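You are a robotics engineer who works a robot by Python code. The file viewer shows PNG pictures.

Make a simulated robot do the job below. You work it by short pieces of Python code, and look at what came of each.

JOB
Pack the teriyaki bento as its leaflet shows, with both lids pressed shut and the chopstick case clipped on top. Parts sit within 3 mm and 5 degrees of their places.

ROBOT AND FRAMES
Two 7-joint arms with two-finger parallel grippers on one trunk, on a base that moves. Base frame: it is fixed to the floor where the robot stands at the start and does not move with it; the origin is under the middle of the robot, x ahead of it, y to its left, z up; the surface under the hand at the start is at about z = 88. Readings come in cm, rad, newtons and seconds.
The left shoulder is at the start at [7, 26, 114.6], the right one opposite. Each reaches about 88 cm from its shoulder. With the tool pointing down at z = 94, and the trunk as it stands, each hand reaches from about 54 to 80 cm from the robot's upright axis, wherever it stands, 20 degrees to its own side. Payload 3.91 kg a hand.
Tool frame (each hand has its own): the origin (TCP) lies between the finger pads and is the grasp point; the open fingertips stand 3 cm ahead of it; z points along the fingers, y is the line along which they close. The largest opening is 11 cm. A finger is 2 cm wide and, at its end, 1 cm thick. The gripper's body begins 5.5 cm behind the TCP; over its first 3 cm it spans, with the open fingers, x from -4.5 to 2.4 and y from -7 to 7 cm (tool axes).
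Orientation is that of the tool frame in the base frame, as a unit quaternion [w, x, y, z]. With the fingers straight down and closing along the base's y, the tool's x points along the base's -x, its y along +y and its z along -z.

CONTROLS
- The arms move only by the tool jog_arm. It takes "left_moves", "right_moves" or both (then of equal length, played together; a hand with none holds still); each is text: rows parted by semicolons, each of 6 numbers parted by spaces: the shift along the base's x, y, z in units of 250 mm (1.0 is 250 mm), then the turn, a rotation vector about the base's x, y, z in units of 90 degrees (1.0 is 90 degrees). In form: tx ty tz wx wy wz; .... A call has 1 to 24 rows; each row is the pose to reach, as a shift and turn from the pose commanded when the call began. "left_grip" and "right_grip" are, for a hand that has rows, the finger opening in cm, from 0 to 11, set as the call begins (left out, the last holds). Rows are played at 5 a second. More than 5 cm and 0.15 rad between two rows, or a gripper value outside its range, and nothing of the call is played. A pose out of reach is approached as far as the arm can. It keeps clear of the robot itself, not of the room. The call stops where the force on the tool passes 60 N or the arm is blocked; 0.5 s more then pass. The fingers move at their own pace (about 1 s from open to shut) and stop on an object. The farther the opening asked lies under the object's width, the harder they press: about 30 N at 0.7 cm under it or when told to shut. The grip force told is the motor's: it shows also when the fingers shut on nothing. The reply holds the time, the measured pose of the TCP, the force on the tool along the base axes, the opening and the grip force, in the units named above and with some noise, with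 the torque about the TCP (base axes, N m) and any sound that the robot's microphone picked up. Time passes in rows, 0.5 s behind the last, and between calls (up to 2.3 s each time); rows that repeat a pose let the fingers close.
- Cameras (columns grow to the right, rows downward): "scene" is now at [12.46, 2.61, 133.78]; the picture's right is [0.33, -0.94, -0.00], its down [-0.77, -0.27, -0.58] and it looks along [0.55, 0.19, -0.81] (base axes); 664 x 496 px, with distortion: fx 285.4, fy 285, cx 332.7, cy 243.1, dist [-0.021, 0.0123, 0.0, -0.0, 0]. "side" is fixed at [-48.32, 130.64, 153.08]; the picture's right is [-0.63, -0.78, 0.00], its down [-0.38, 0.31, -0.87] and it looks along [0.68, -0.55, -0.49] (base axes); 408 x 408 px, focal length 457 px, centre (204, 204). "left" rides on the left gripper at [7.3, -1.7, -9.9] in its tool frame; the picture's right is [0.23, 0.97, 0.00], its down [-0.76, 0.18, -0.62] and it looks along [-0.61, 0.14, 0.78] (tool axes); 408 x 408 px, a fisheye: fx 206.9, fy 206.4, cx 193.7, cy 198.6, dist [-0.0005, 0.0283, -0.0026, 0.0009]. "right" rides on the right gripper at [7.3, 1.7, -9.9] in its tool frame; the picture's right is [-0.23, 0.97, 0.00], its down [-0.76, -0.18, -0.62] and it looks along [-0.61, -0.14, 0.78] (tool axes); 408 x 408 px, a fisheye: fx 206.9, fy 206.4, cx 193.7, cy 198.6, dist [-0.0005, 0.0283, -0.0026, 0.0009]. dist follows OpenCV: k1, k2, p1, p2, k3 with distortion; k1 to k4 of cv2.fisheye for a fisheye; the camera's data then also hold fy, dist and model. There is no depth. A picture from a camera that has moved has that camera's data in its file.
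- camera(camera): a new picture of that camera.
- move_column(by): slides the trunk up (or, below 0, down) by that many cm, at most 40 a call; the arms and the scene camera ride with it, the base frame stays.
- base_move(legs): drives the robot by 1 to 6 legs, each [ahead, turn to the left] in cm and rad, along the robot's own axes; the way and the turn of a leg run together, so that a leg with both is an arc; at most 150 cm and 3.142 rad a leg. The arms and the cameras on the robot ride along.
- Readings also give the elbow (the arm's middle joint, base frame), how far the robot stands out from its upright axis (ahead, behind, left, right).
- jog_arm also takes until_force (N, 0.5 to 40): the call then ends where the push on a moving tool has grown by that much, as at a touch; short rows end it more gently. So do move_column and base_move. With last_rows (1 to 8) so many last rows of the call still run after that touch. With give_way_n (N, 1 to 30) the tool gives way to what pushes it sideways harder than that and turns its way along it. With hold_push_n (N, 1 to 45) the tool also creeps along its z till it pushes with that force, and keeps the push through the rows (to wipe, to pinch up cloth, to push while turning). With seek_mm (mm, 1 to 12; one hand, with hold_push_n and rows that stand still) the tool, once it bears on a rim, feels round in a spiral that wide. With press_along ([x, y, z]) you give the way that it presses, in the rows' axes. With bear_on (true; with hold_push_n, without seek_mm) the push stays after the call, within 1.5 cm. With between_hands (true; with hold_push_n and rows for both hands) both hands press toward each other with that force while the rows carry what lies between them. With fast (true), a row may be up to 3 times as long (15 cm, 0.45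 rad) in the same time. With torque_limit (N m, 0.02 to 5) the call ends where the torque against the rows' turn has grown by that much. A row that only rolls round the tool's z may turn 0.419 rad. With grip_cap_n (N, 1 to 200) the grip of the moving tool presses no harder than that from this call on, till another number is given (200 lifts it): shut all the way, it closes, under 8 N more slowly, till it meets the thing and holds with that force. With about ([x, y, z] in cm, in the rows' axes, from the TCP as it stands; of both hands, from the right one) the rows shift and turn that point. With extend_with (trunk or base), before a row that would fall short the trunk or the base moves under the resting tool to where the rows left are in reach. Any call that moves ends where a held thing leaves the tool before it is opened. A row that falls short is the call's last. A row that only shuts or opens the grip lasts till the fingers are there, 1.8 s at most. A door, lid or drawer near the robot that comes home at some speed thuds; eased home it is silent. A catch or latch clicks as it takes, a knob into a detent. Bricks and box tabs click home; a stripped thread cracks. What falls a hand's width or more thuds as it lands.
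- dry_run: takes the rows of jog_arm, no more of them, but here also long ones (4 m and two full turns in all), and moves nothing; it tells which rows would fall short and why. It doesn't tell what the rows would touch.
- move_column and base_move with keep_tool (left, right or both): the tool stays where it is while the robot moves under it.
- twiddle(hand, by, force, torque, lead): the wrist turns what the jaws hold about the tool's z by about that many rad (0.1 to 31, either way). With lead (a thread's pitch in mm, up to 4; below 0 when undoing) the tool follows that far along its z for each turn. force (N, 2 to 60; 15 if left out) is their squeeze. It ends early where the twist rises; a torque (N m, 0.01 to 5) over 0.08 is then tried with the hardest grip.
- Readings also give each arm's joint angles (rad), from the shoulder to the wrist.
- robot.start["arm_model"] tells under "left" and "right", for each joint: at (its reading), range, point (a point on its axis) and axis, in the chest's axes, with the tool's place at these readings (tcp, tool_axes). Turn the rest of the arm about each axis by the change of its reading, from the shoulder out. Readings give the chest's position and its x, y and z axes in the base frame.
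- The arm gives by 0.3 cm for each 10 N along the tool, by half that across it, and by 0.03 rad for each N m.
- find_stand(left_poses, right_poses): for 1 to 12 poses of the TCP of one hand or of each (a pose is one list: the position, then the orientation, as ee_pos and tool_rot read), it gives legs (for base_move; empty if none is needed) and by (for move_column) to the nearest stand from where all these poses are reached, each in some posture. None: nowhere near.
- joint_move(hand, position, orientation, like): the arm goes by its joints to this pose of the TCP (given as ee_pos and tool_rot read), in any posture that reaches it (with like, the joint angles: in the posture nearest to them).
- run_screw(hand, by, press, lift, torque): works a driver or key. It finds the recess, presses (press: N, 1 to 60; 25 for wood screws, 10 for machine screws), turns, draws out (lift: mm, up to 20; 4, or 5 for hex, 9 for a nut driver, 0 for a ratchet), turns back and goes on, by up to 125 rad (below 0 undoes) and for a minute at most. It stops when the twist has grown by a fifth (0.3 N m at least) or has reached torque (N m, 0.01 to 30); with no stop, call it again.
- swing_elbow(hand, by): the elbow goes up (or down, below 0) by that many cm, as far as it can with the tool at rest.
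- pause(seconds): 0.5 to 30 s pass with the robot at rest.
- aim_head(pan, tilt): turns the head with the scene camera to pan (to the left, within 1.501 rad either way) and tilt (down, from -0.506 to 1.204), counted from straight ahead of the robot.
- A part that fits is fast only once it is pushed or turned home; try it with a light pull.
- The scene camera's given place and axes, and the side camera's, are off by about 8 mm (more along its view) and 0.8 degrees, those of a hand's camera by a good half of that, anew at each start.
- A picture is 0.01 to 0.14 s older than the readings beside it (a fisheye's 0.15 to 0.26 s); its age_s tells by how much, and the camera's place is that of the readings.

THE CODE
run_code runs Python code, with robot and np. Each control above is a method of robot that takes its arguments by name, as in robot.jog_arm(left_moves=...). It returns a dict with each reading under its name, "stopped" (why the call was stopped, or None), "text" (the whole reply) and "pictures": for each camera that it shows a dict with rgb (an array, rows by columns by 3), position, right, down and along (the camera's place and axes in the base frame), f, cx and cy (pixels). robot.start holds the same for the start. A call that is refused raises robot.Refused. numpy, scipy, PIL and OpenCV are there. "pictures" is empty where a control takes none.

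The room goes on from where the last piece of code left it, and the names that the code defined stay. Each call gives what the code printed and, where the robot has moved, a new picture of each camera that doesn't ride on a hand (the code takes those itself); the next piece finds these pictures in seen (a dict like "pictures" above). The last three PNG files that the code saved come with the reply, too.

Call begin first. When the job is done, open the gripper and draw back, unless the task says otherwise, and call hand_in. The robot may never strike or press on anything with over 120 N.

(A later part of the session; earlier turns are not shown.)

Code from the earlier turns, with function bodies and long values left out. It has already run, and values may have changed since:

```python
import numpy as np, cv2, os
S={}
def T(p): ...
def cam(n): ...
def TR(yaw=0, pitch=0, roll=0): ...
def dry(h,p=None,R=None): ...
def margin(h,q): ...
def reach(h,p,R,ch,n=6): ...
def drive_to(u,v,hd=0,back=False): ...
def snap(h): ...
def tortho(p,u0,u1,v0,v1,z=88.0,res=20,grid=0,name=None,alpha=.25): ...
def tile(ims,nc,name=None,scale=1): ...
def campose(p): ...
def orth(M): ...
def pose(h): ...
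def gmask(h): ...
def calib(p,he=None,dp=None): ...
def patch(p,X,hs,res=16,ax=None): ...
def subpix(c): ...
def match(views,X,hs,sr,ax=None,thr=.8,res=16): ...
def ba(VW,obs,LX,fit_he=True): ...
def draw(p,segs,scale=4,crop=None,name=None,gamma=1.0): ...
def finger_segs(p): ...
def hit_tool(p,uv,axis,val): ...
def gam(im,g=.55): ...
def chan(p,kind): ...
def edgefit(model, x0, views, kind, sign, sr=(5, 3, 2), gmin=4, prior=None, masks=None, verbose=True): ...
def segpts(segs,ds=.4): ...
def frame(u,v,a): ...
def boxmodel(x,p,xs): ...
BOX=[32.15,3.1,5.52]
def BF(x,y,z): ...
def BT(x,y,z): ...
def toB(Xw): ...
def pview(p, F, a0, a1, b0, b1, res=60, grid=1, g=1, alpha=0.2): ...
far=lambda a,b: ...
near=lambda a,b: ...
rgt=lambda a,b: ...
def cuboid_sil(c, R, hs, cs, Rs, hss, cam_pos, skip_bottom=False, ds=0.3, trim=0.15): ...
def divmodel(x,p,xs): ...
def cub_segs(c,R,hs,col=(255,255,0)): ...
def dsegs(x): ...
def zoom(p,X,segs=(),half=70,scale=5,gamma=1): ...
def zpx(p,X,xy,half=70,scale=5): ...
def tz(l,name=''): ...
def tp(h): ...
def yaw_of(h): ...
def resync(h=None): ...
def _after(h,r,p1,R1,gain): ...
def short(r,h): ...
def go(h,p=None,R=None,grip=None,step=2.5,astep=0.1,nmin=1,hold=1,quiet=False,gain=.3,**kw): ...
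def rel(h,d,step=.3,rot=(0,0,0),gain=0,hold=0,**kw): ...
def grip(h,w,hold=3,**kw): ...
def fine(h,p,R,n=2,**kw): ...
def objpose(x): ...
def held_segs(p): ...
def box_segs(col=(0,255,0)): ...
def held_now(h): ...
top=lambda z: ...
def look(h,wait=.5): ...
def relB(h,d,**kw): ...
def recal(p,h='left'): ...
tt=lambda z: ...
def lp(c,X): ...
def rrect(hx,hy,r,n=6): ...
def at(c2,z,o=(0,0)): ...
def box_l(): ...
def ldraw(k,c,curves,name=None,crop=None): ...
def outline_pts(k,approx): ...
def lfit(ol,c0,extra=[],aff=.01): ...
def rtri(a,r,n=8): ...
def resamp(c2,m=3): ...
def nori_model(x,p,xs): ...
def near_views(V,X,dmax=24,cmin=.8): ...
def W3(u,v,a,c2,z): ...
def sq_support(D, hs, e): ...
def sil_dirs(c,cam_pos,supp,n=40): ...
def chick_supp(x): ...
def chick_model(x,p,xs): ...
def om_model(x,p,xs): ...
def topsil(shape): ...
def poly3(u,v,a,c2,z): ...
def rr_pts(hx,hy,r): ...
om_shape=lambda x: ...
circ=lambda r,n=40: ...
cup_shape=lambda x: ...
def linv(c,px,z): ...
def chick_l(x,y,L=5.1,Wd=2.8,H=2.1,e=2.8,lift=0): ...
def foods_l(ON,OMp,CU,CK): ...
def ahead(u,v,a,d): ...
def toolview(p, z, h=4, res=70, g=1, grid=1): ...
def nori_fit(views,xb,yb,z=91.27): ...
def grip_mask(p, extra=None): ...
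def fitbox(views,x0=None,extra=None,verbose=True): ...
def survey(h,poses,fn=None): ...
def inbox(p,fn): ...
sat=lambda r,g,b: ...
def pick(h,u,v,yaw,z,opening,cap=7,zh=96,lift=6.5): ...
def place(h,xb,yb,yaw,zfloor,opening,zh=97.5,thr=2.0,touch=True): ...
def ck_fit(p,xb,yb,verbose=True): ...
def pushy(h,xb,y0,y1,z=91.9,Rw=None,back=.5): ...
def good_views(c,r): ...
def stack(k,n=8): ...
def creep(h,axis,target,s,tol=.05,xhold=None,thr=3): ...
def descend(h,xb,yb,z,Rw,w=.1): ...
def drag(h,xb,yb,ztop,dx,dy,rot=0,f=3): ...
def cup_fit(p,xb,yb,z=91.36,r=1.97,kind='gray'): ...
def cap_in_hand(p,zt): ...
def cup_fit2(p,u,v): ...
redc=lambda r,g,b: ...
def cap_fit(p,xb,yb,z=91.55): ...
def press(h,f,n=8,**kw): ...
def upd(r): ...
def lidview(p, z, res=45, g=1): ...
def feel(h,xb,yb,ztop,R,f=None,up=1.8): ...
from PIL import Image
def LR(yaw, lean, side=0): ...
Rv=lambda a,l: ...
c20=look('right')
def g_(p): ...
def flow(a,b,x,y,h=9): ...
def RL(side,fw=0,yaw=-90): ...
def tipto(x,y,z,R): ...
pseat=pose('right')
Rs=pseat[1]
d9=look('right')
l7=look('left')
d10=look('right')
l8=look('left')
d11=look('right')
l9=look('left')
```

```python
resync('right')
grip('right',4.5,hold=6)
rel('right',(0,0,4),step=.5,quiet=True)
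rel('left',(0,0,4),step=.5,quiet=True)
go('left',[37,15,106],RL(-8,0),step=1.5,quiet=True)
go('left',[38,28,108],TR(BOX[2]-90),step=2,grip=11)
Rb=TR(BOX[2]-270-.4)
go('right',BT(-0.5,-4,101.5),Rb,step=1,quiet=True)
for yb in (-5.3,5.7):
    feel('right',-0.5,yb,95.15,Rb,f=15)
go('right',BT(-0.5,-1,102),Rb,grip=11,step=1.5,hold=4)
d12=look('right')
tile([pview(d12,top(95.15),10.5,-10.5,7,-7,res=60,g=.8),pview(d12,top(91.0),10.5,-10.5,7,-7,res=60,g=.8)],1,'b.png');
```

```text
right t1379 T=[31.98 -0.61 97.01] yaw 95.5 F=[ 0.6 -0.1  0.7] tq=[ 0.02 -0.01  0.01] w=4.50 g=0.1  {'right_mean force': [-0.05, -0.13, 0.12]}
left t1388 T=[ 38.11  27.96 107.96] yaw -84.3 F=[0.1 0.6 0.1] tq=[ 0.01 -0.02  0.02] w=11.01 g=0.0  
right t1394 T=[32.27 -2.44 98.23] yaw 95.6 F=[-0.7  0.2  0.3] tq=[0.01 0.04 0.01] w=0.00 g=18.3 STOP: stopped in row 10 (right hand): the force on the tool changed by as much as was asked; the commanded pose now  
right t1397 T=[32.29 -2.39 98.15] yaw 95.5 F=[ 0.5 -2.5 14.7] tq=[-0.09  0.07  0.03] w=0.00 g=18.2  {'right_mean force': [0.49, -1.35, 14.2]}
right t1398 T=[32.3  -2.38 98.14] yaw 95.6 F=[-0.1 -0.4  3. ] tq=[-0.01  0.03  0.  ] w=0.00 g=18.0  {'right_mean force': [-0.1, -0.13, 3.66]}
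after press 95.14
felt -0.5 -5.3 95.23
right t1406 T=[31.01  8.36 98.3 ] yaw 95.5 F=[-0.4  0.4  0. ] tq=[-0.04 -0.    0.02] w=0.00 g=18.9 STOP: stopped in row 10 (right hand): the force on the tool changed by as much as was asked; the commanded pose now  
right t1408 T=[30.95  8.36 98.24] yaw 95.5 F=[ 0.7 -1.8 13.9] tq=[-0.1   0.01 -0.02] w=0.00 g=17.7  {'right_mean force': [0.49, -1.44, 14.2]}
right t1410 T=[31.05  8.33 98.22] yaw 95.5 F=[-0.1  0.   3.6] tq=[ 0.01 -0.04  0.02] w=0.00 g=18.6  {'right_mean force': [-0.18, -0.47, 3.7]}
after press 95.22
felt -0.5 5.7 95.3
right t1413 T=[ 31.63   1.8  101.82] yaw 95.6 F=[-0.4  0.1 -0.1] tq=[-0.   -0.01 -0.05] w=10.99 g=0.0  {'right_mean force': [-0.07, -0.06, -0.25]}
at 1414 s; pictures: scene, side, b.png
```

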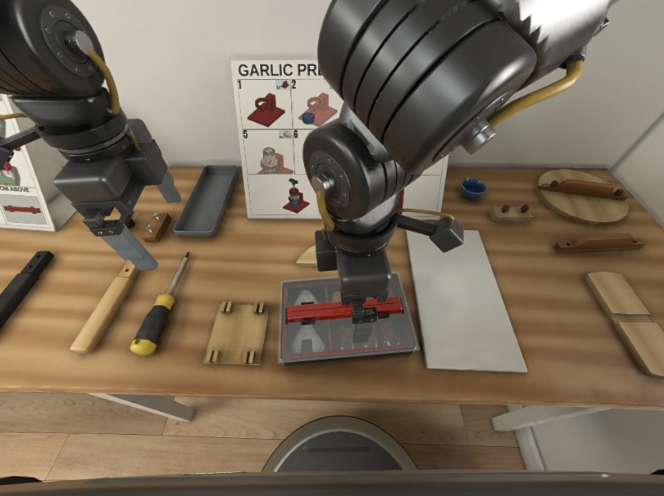

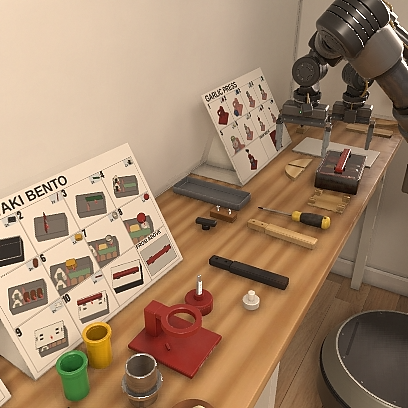

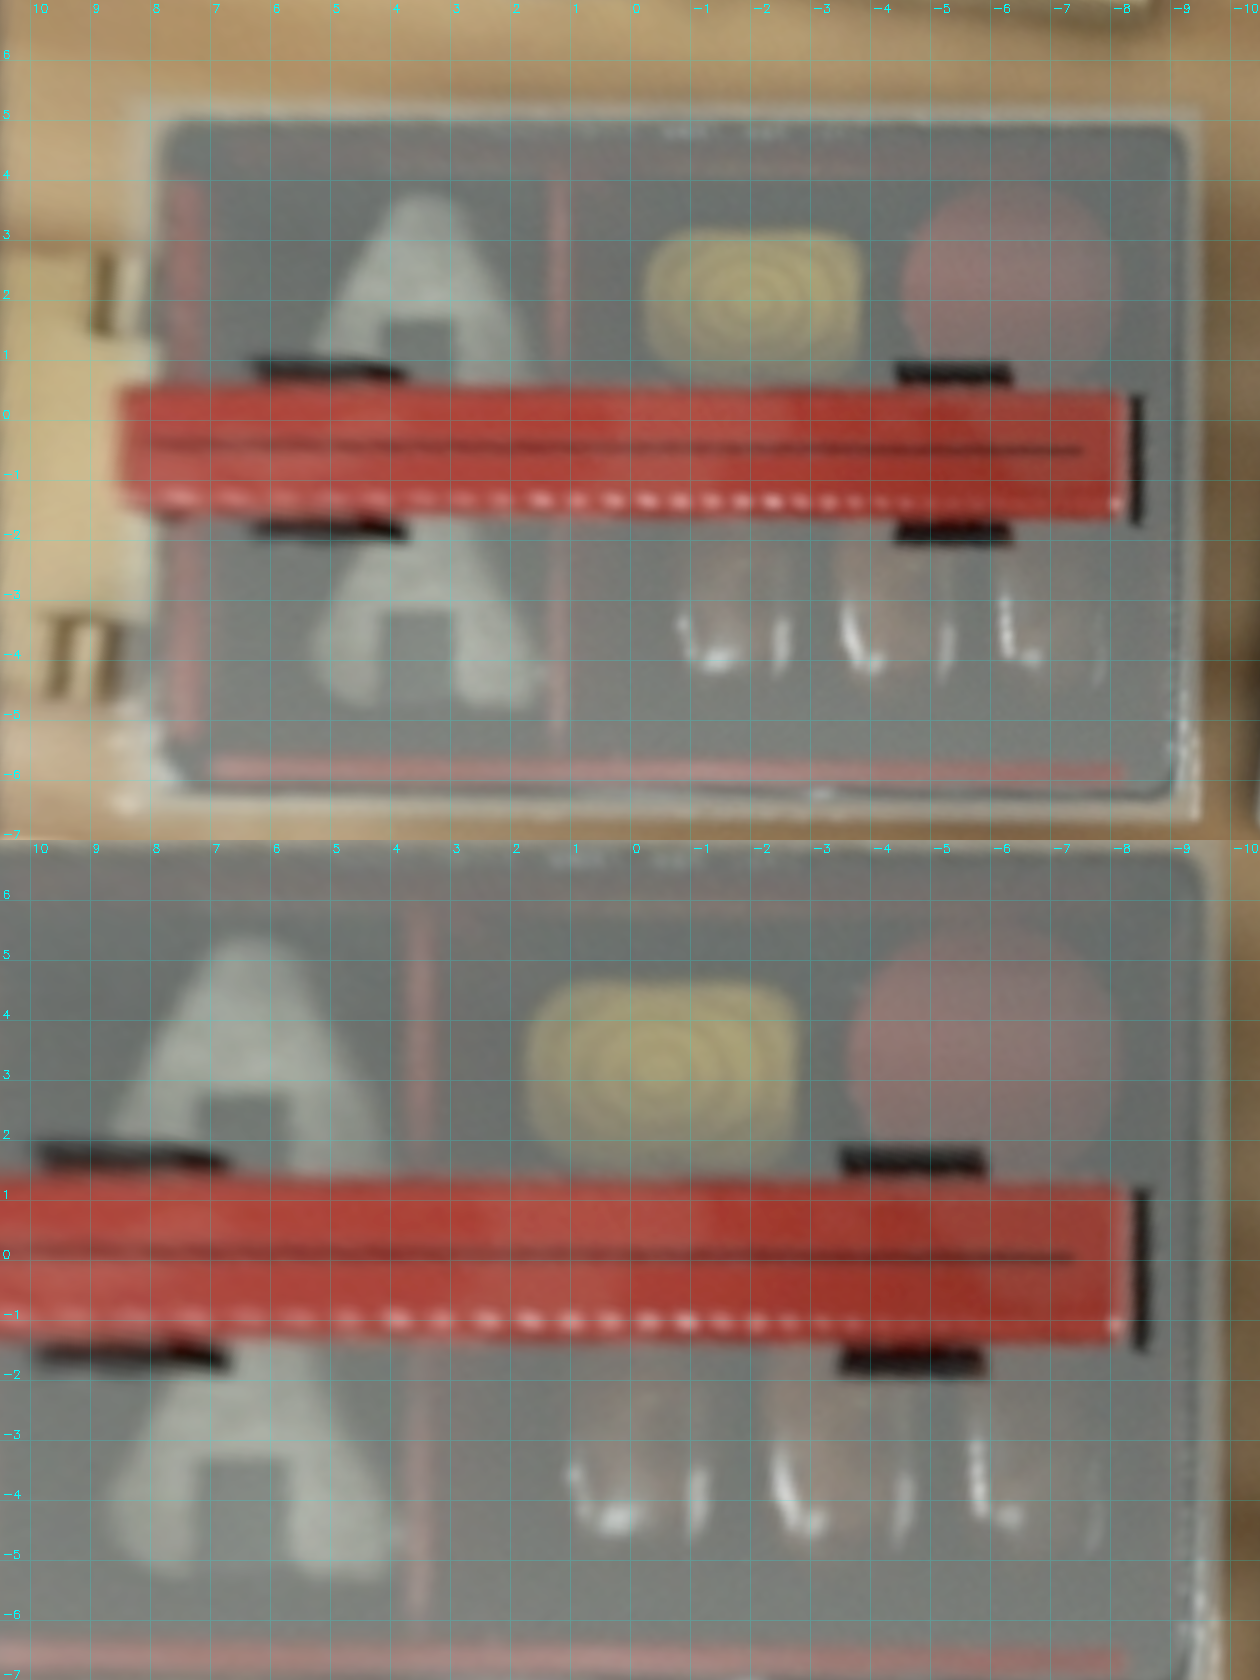

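```python
def patchshift(a,b,x,y,z,h=1.3):
    A=pview(a,top(z),y+h,y-h,x+h,x-h,res=20,grid=0).astype(np.float32)
    def f(s):
        B=pview(b,top(z),y+h+s[1],y-h+s[1],x+h+s[0],x-h+s[0],res=20,grid=0).astype(np.float32)
        P=(A-A.mean((0,1)))/A.std(); Q=(B-B.mean((0,1)))/B.std()
        return ((P-Q)**2).mean()
    best=min(((f((dx,dy)),dx,dy) for dx in np.arange(-1,.21,.04) for dy in np.arange(-.5,.41,.04)))
    return np.round(best,2)
for k,(x,y,z) in {'rice far':(4.4,6.0,91.5),'rice near':(-3.6,6.2,91.5),'omelette':(4.2,-2,90.8),'cup':(4.6,-4.9,91.3),'chick L':(-3.5,0,90.5),'chick M':(-3.5,-3.2,90.5),'chick R':(-3.5,-6.3,90.5),'lid corner':(5.8,-9.0,93.5),'lid corner2':(-5.8,-9.0,93.5)}.items():
    print(k,patchshift(c20,d12,x,y,z,1.1))
go('right',BT(0,-10,106),Rb,step=2,quiet=True)
go('right',[38,-30,108],TR(-265),step=2,grip=11)
upd(robot.pause(seconds=2))
p=cam('scene'); q=cam('side')
Image.fromarray(p['rgb'][220:400,240:460]).resize((1320,1080),Image.LANCZOS).save('a.png')
Image.fromarray(q['rgb'][120:220,290:390]).resize((900,900),Image.LANCZOS).save('b.png')
```

```text
rice far [ 0.02 -0.48 -0.1 ]
rice near [ 0.03 -0.4  -0.18]
omelette [ 0.01 -0.44 -0.1 ]
cup [ 0.01 -0.48 -0.02]
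chick L [ 0.04 -0.36 -0.1 ]
chick M [ 0.02 -0.4  -0.1 ]
chick R [ 0.03 -0.36 -0.06]
lid corner [ 0.08 -0.48 -0.06]
lid corner2 [ 0.1  -0.44 -0.06]
right t1418 T=[ 37.99 -30.07 107.85] yaw 95.1 F=[-1.1 -0.5  0. ] tq=[-0.02  0.01  0.  ] w=10.99 g=0.0
at 1420 s; pictures: scene, side, a.png, b.png
```

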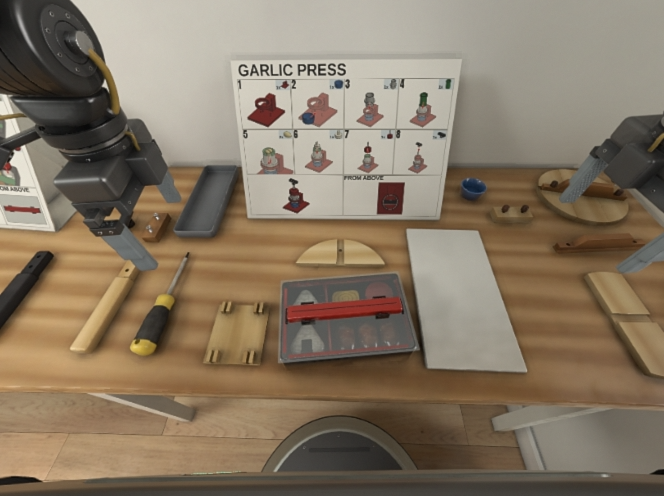

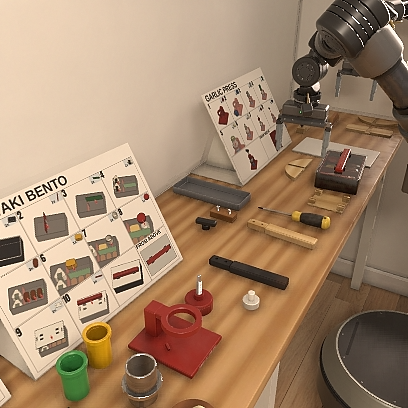

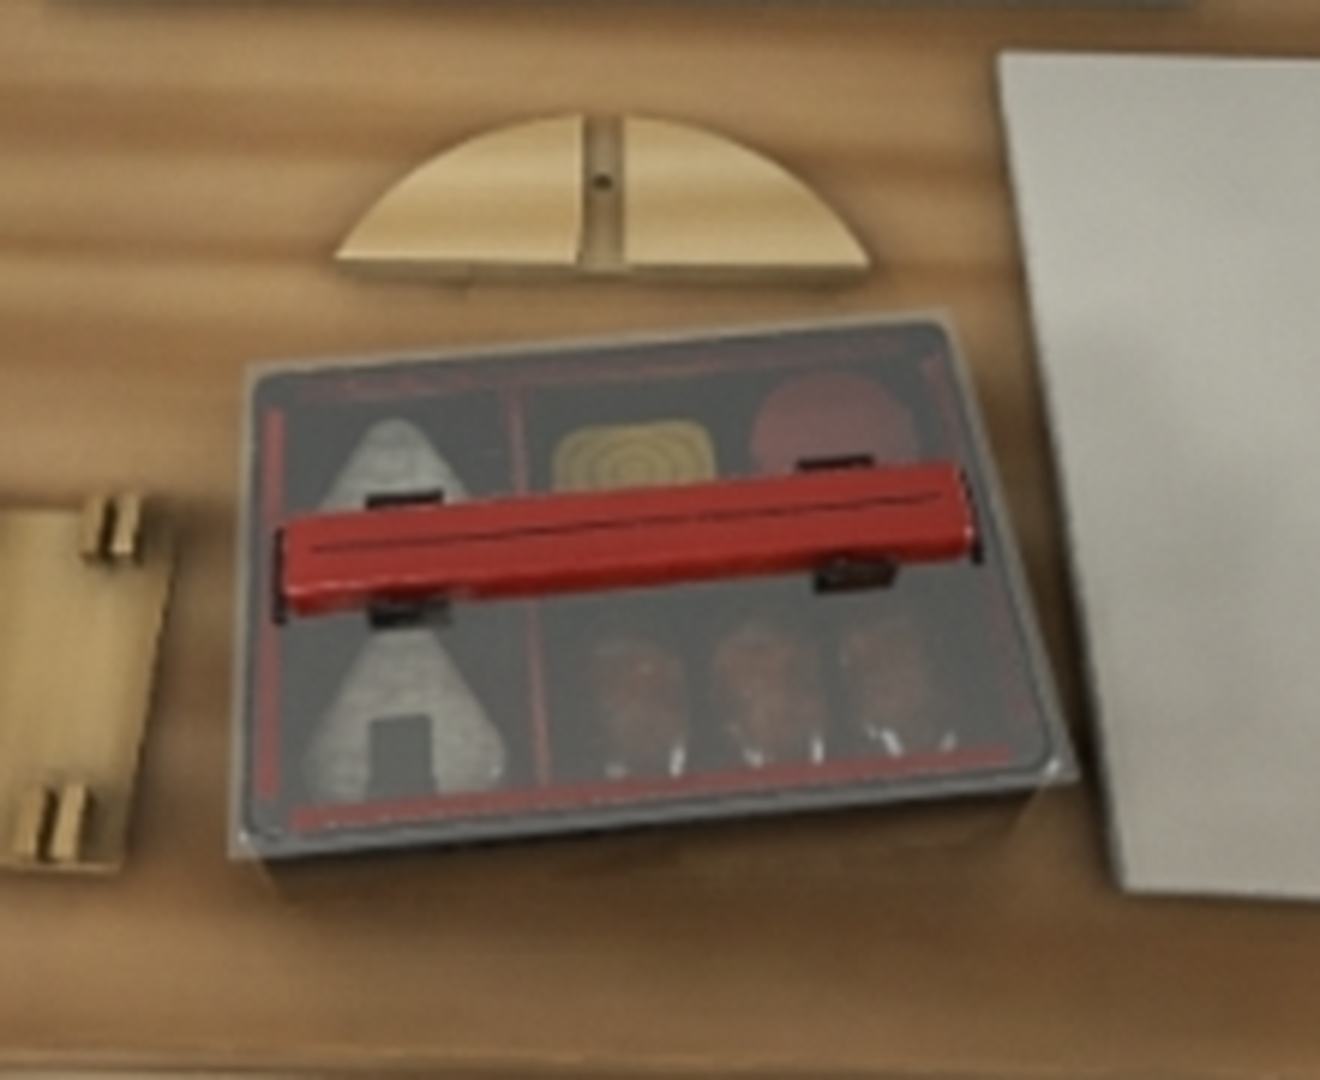

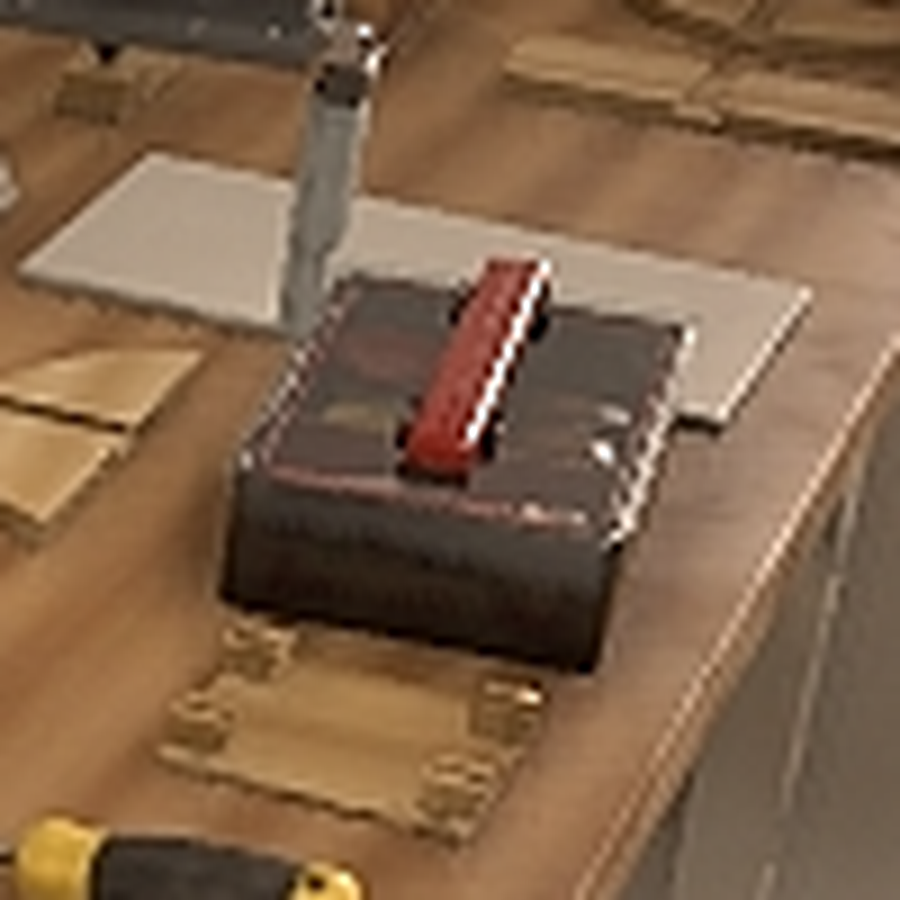

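Request:
hand_in()

```text
Handed in.
```

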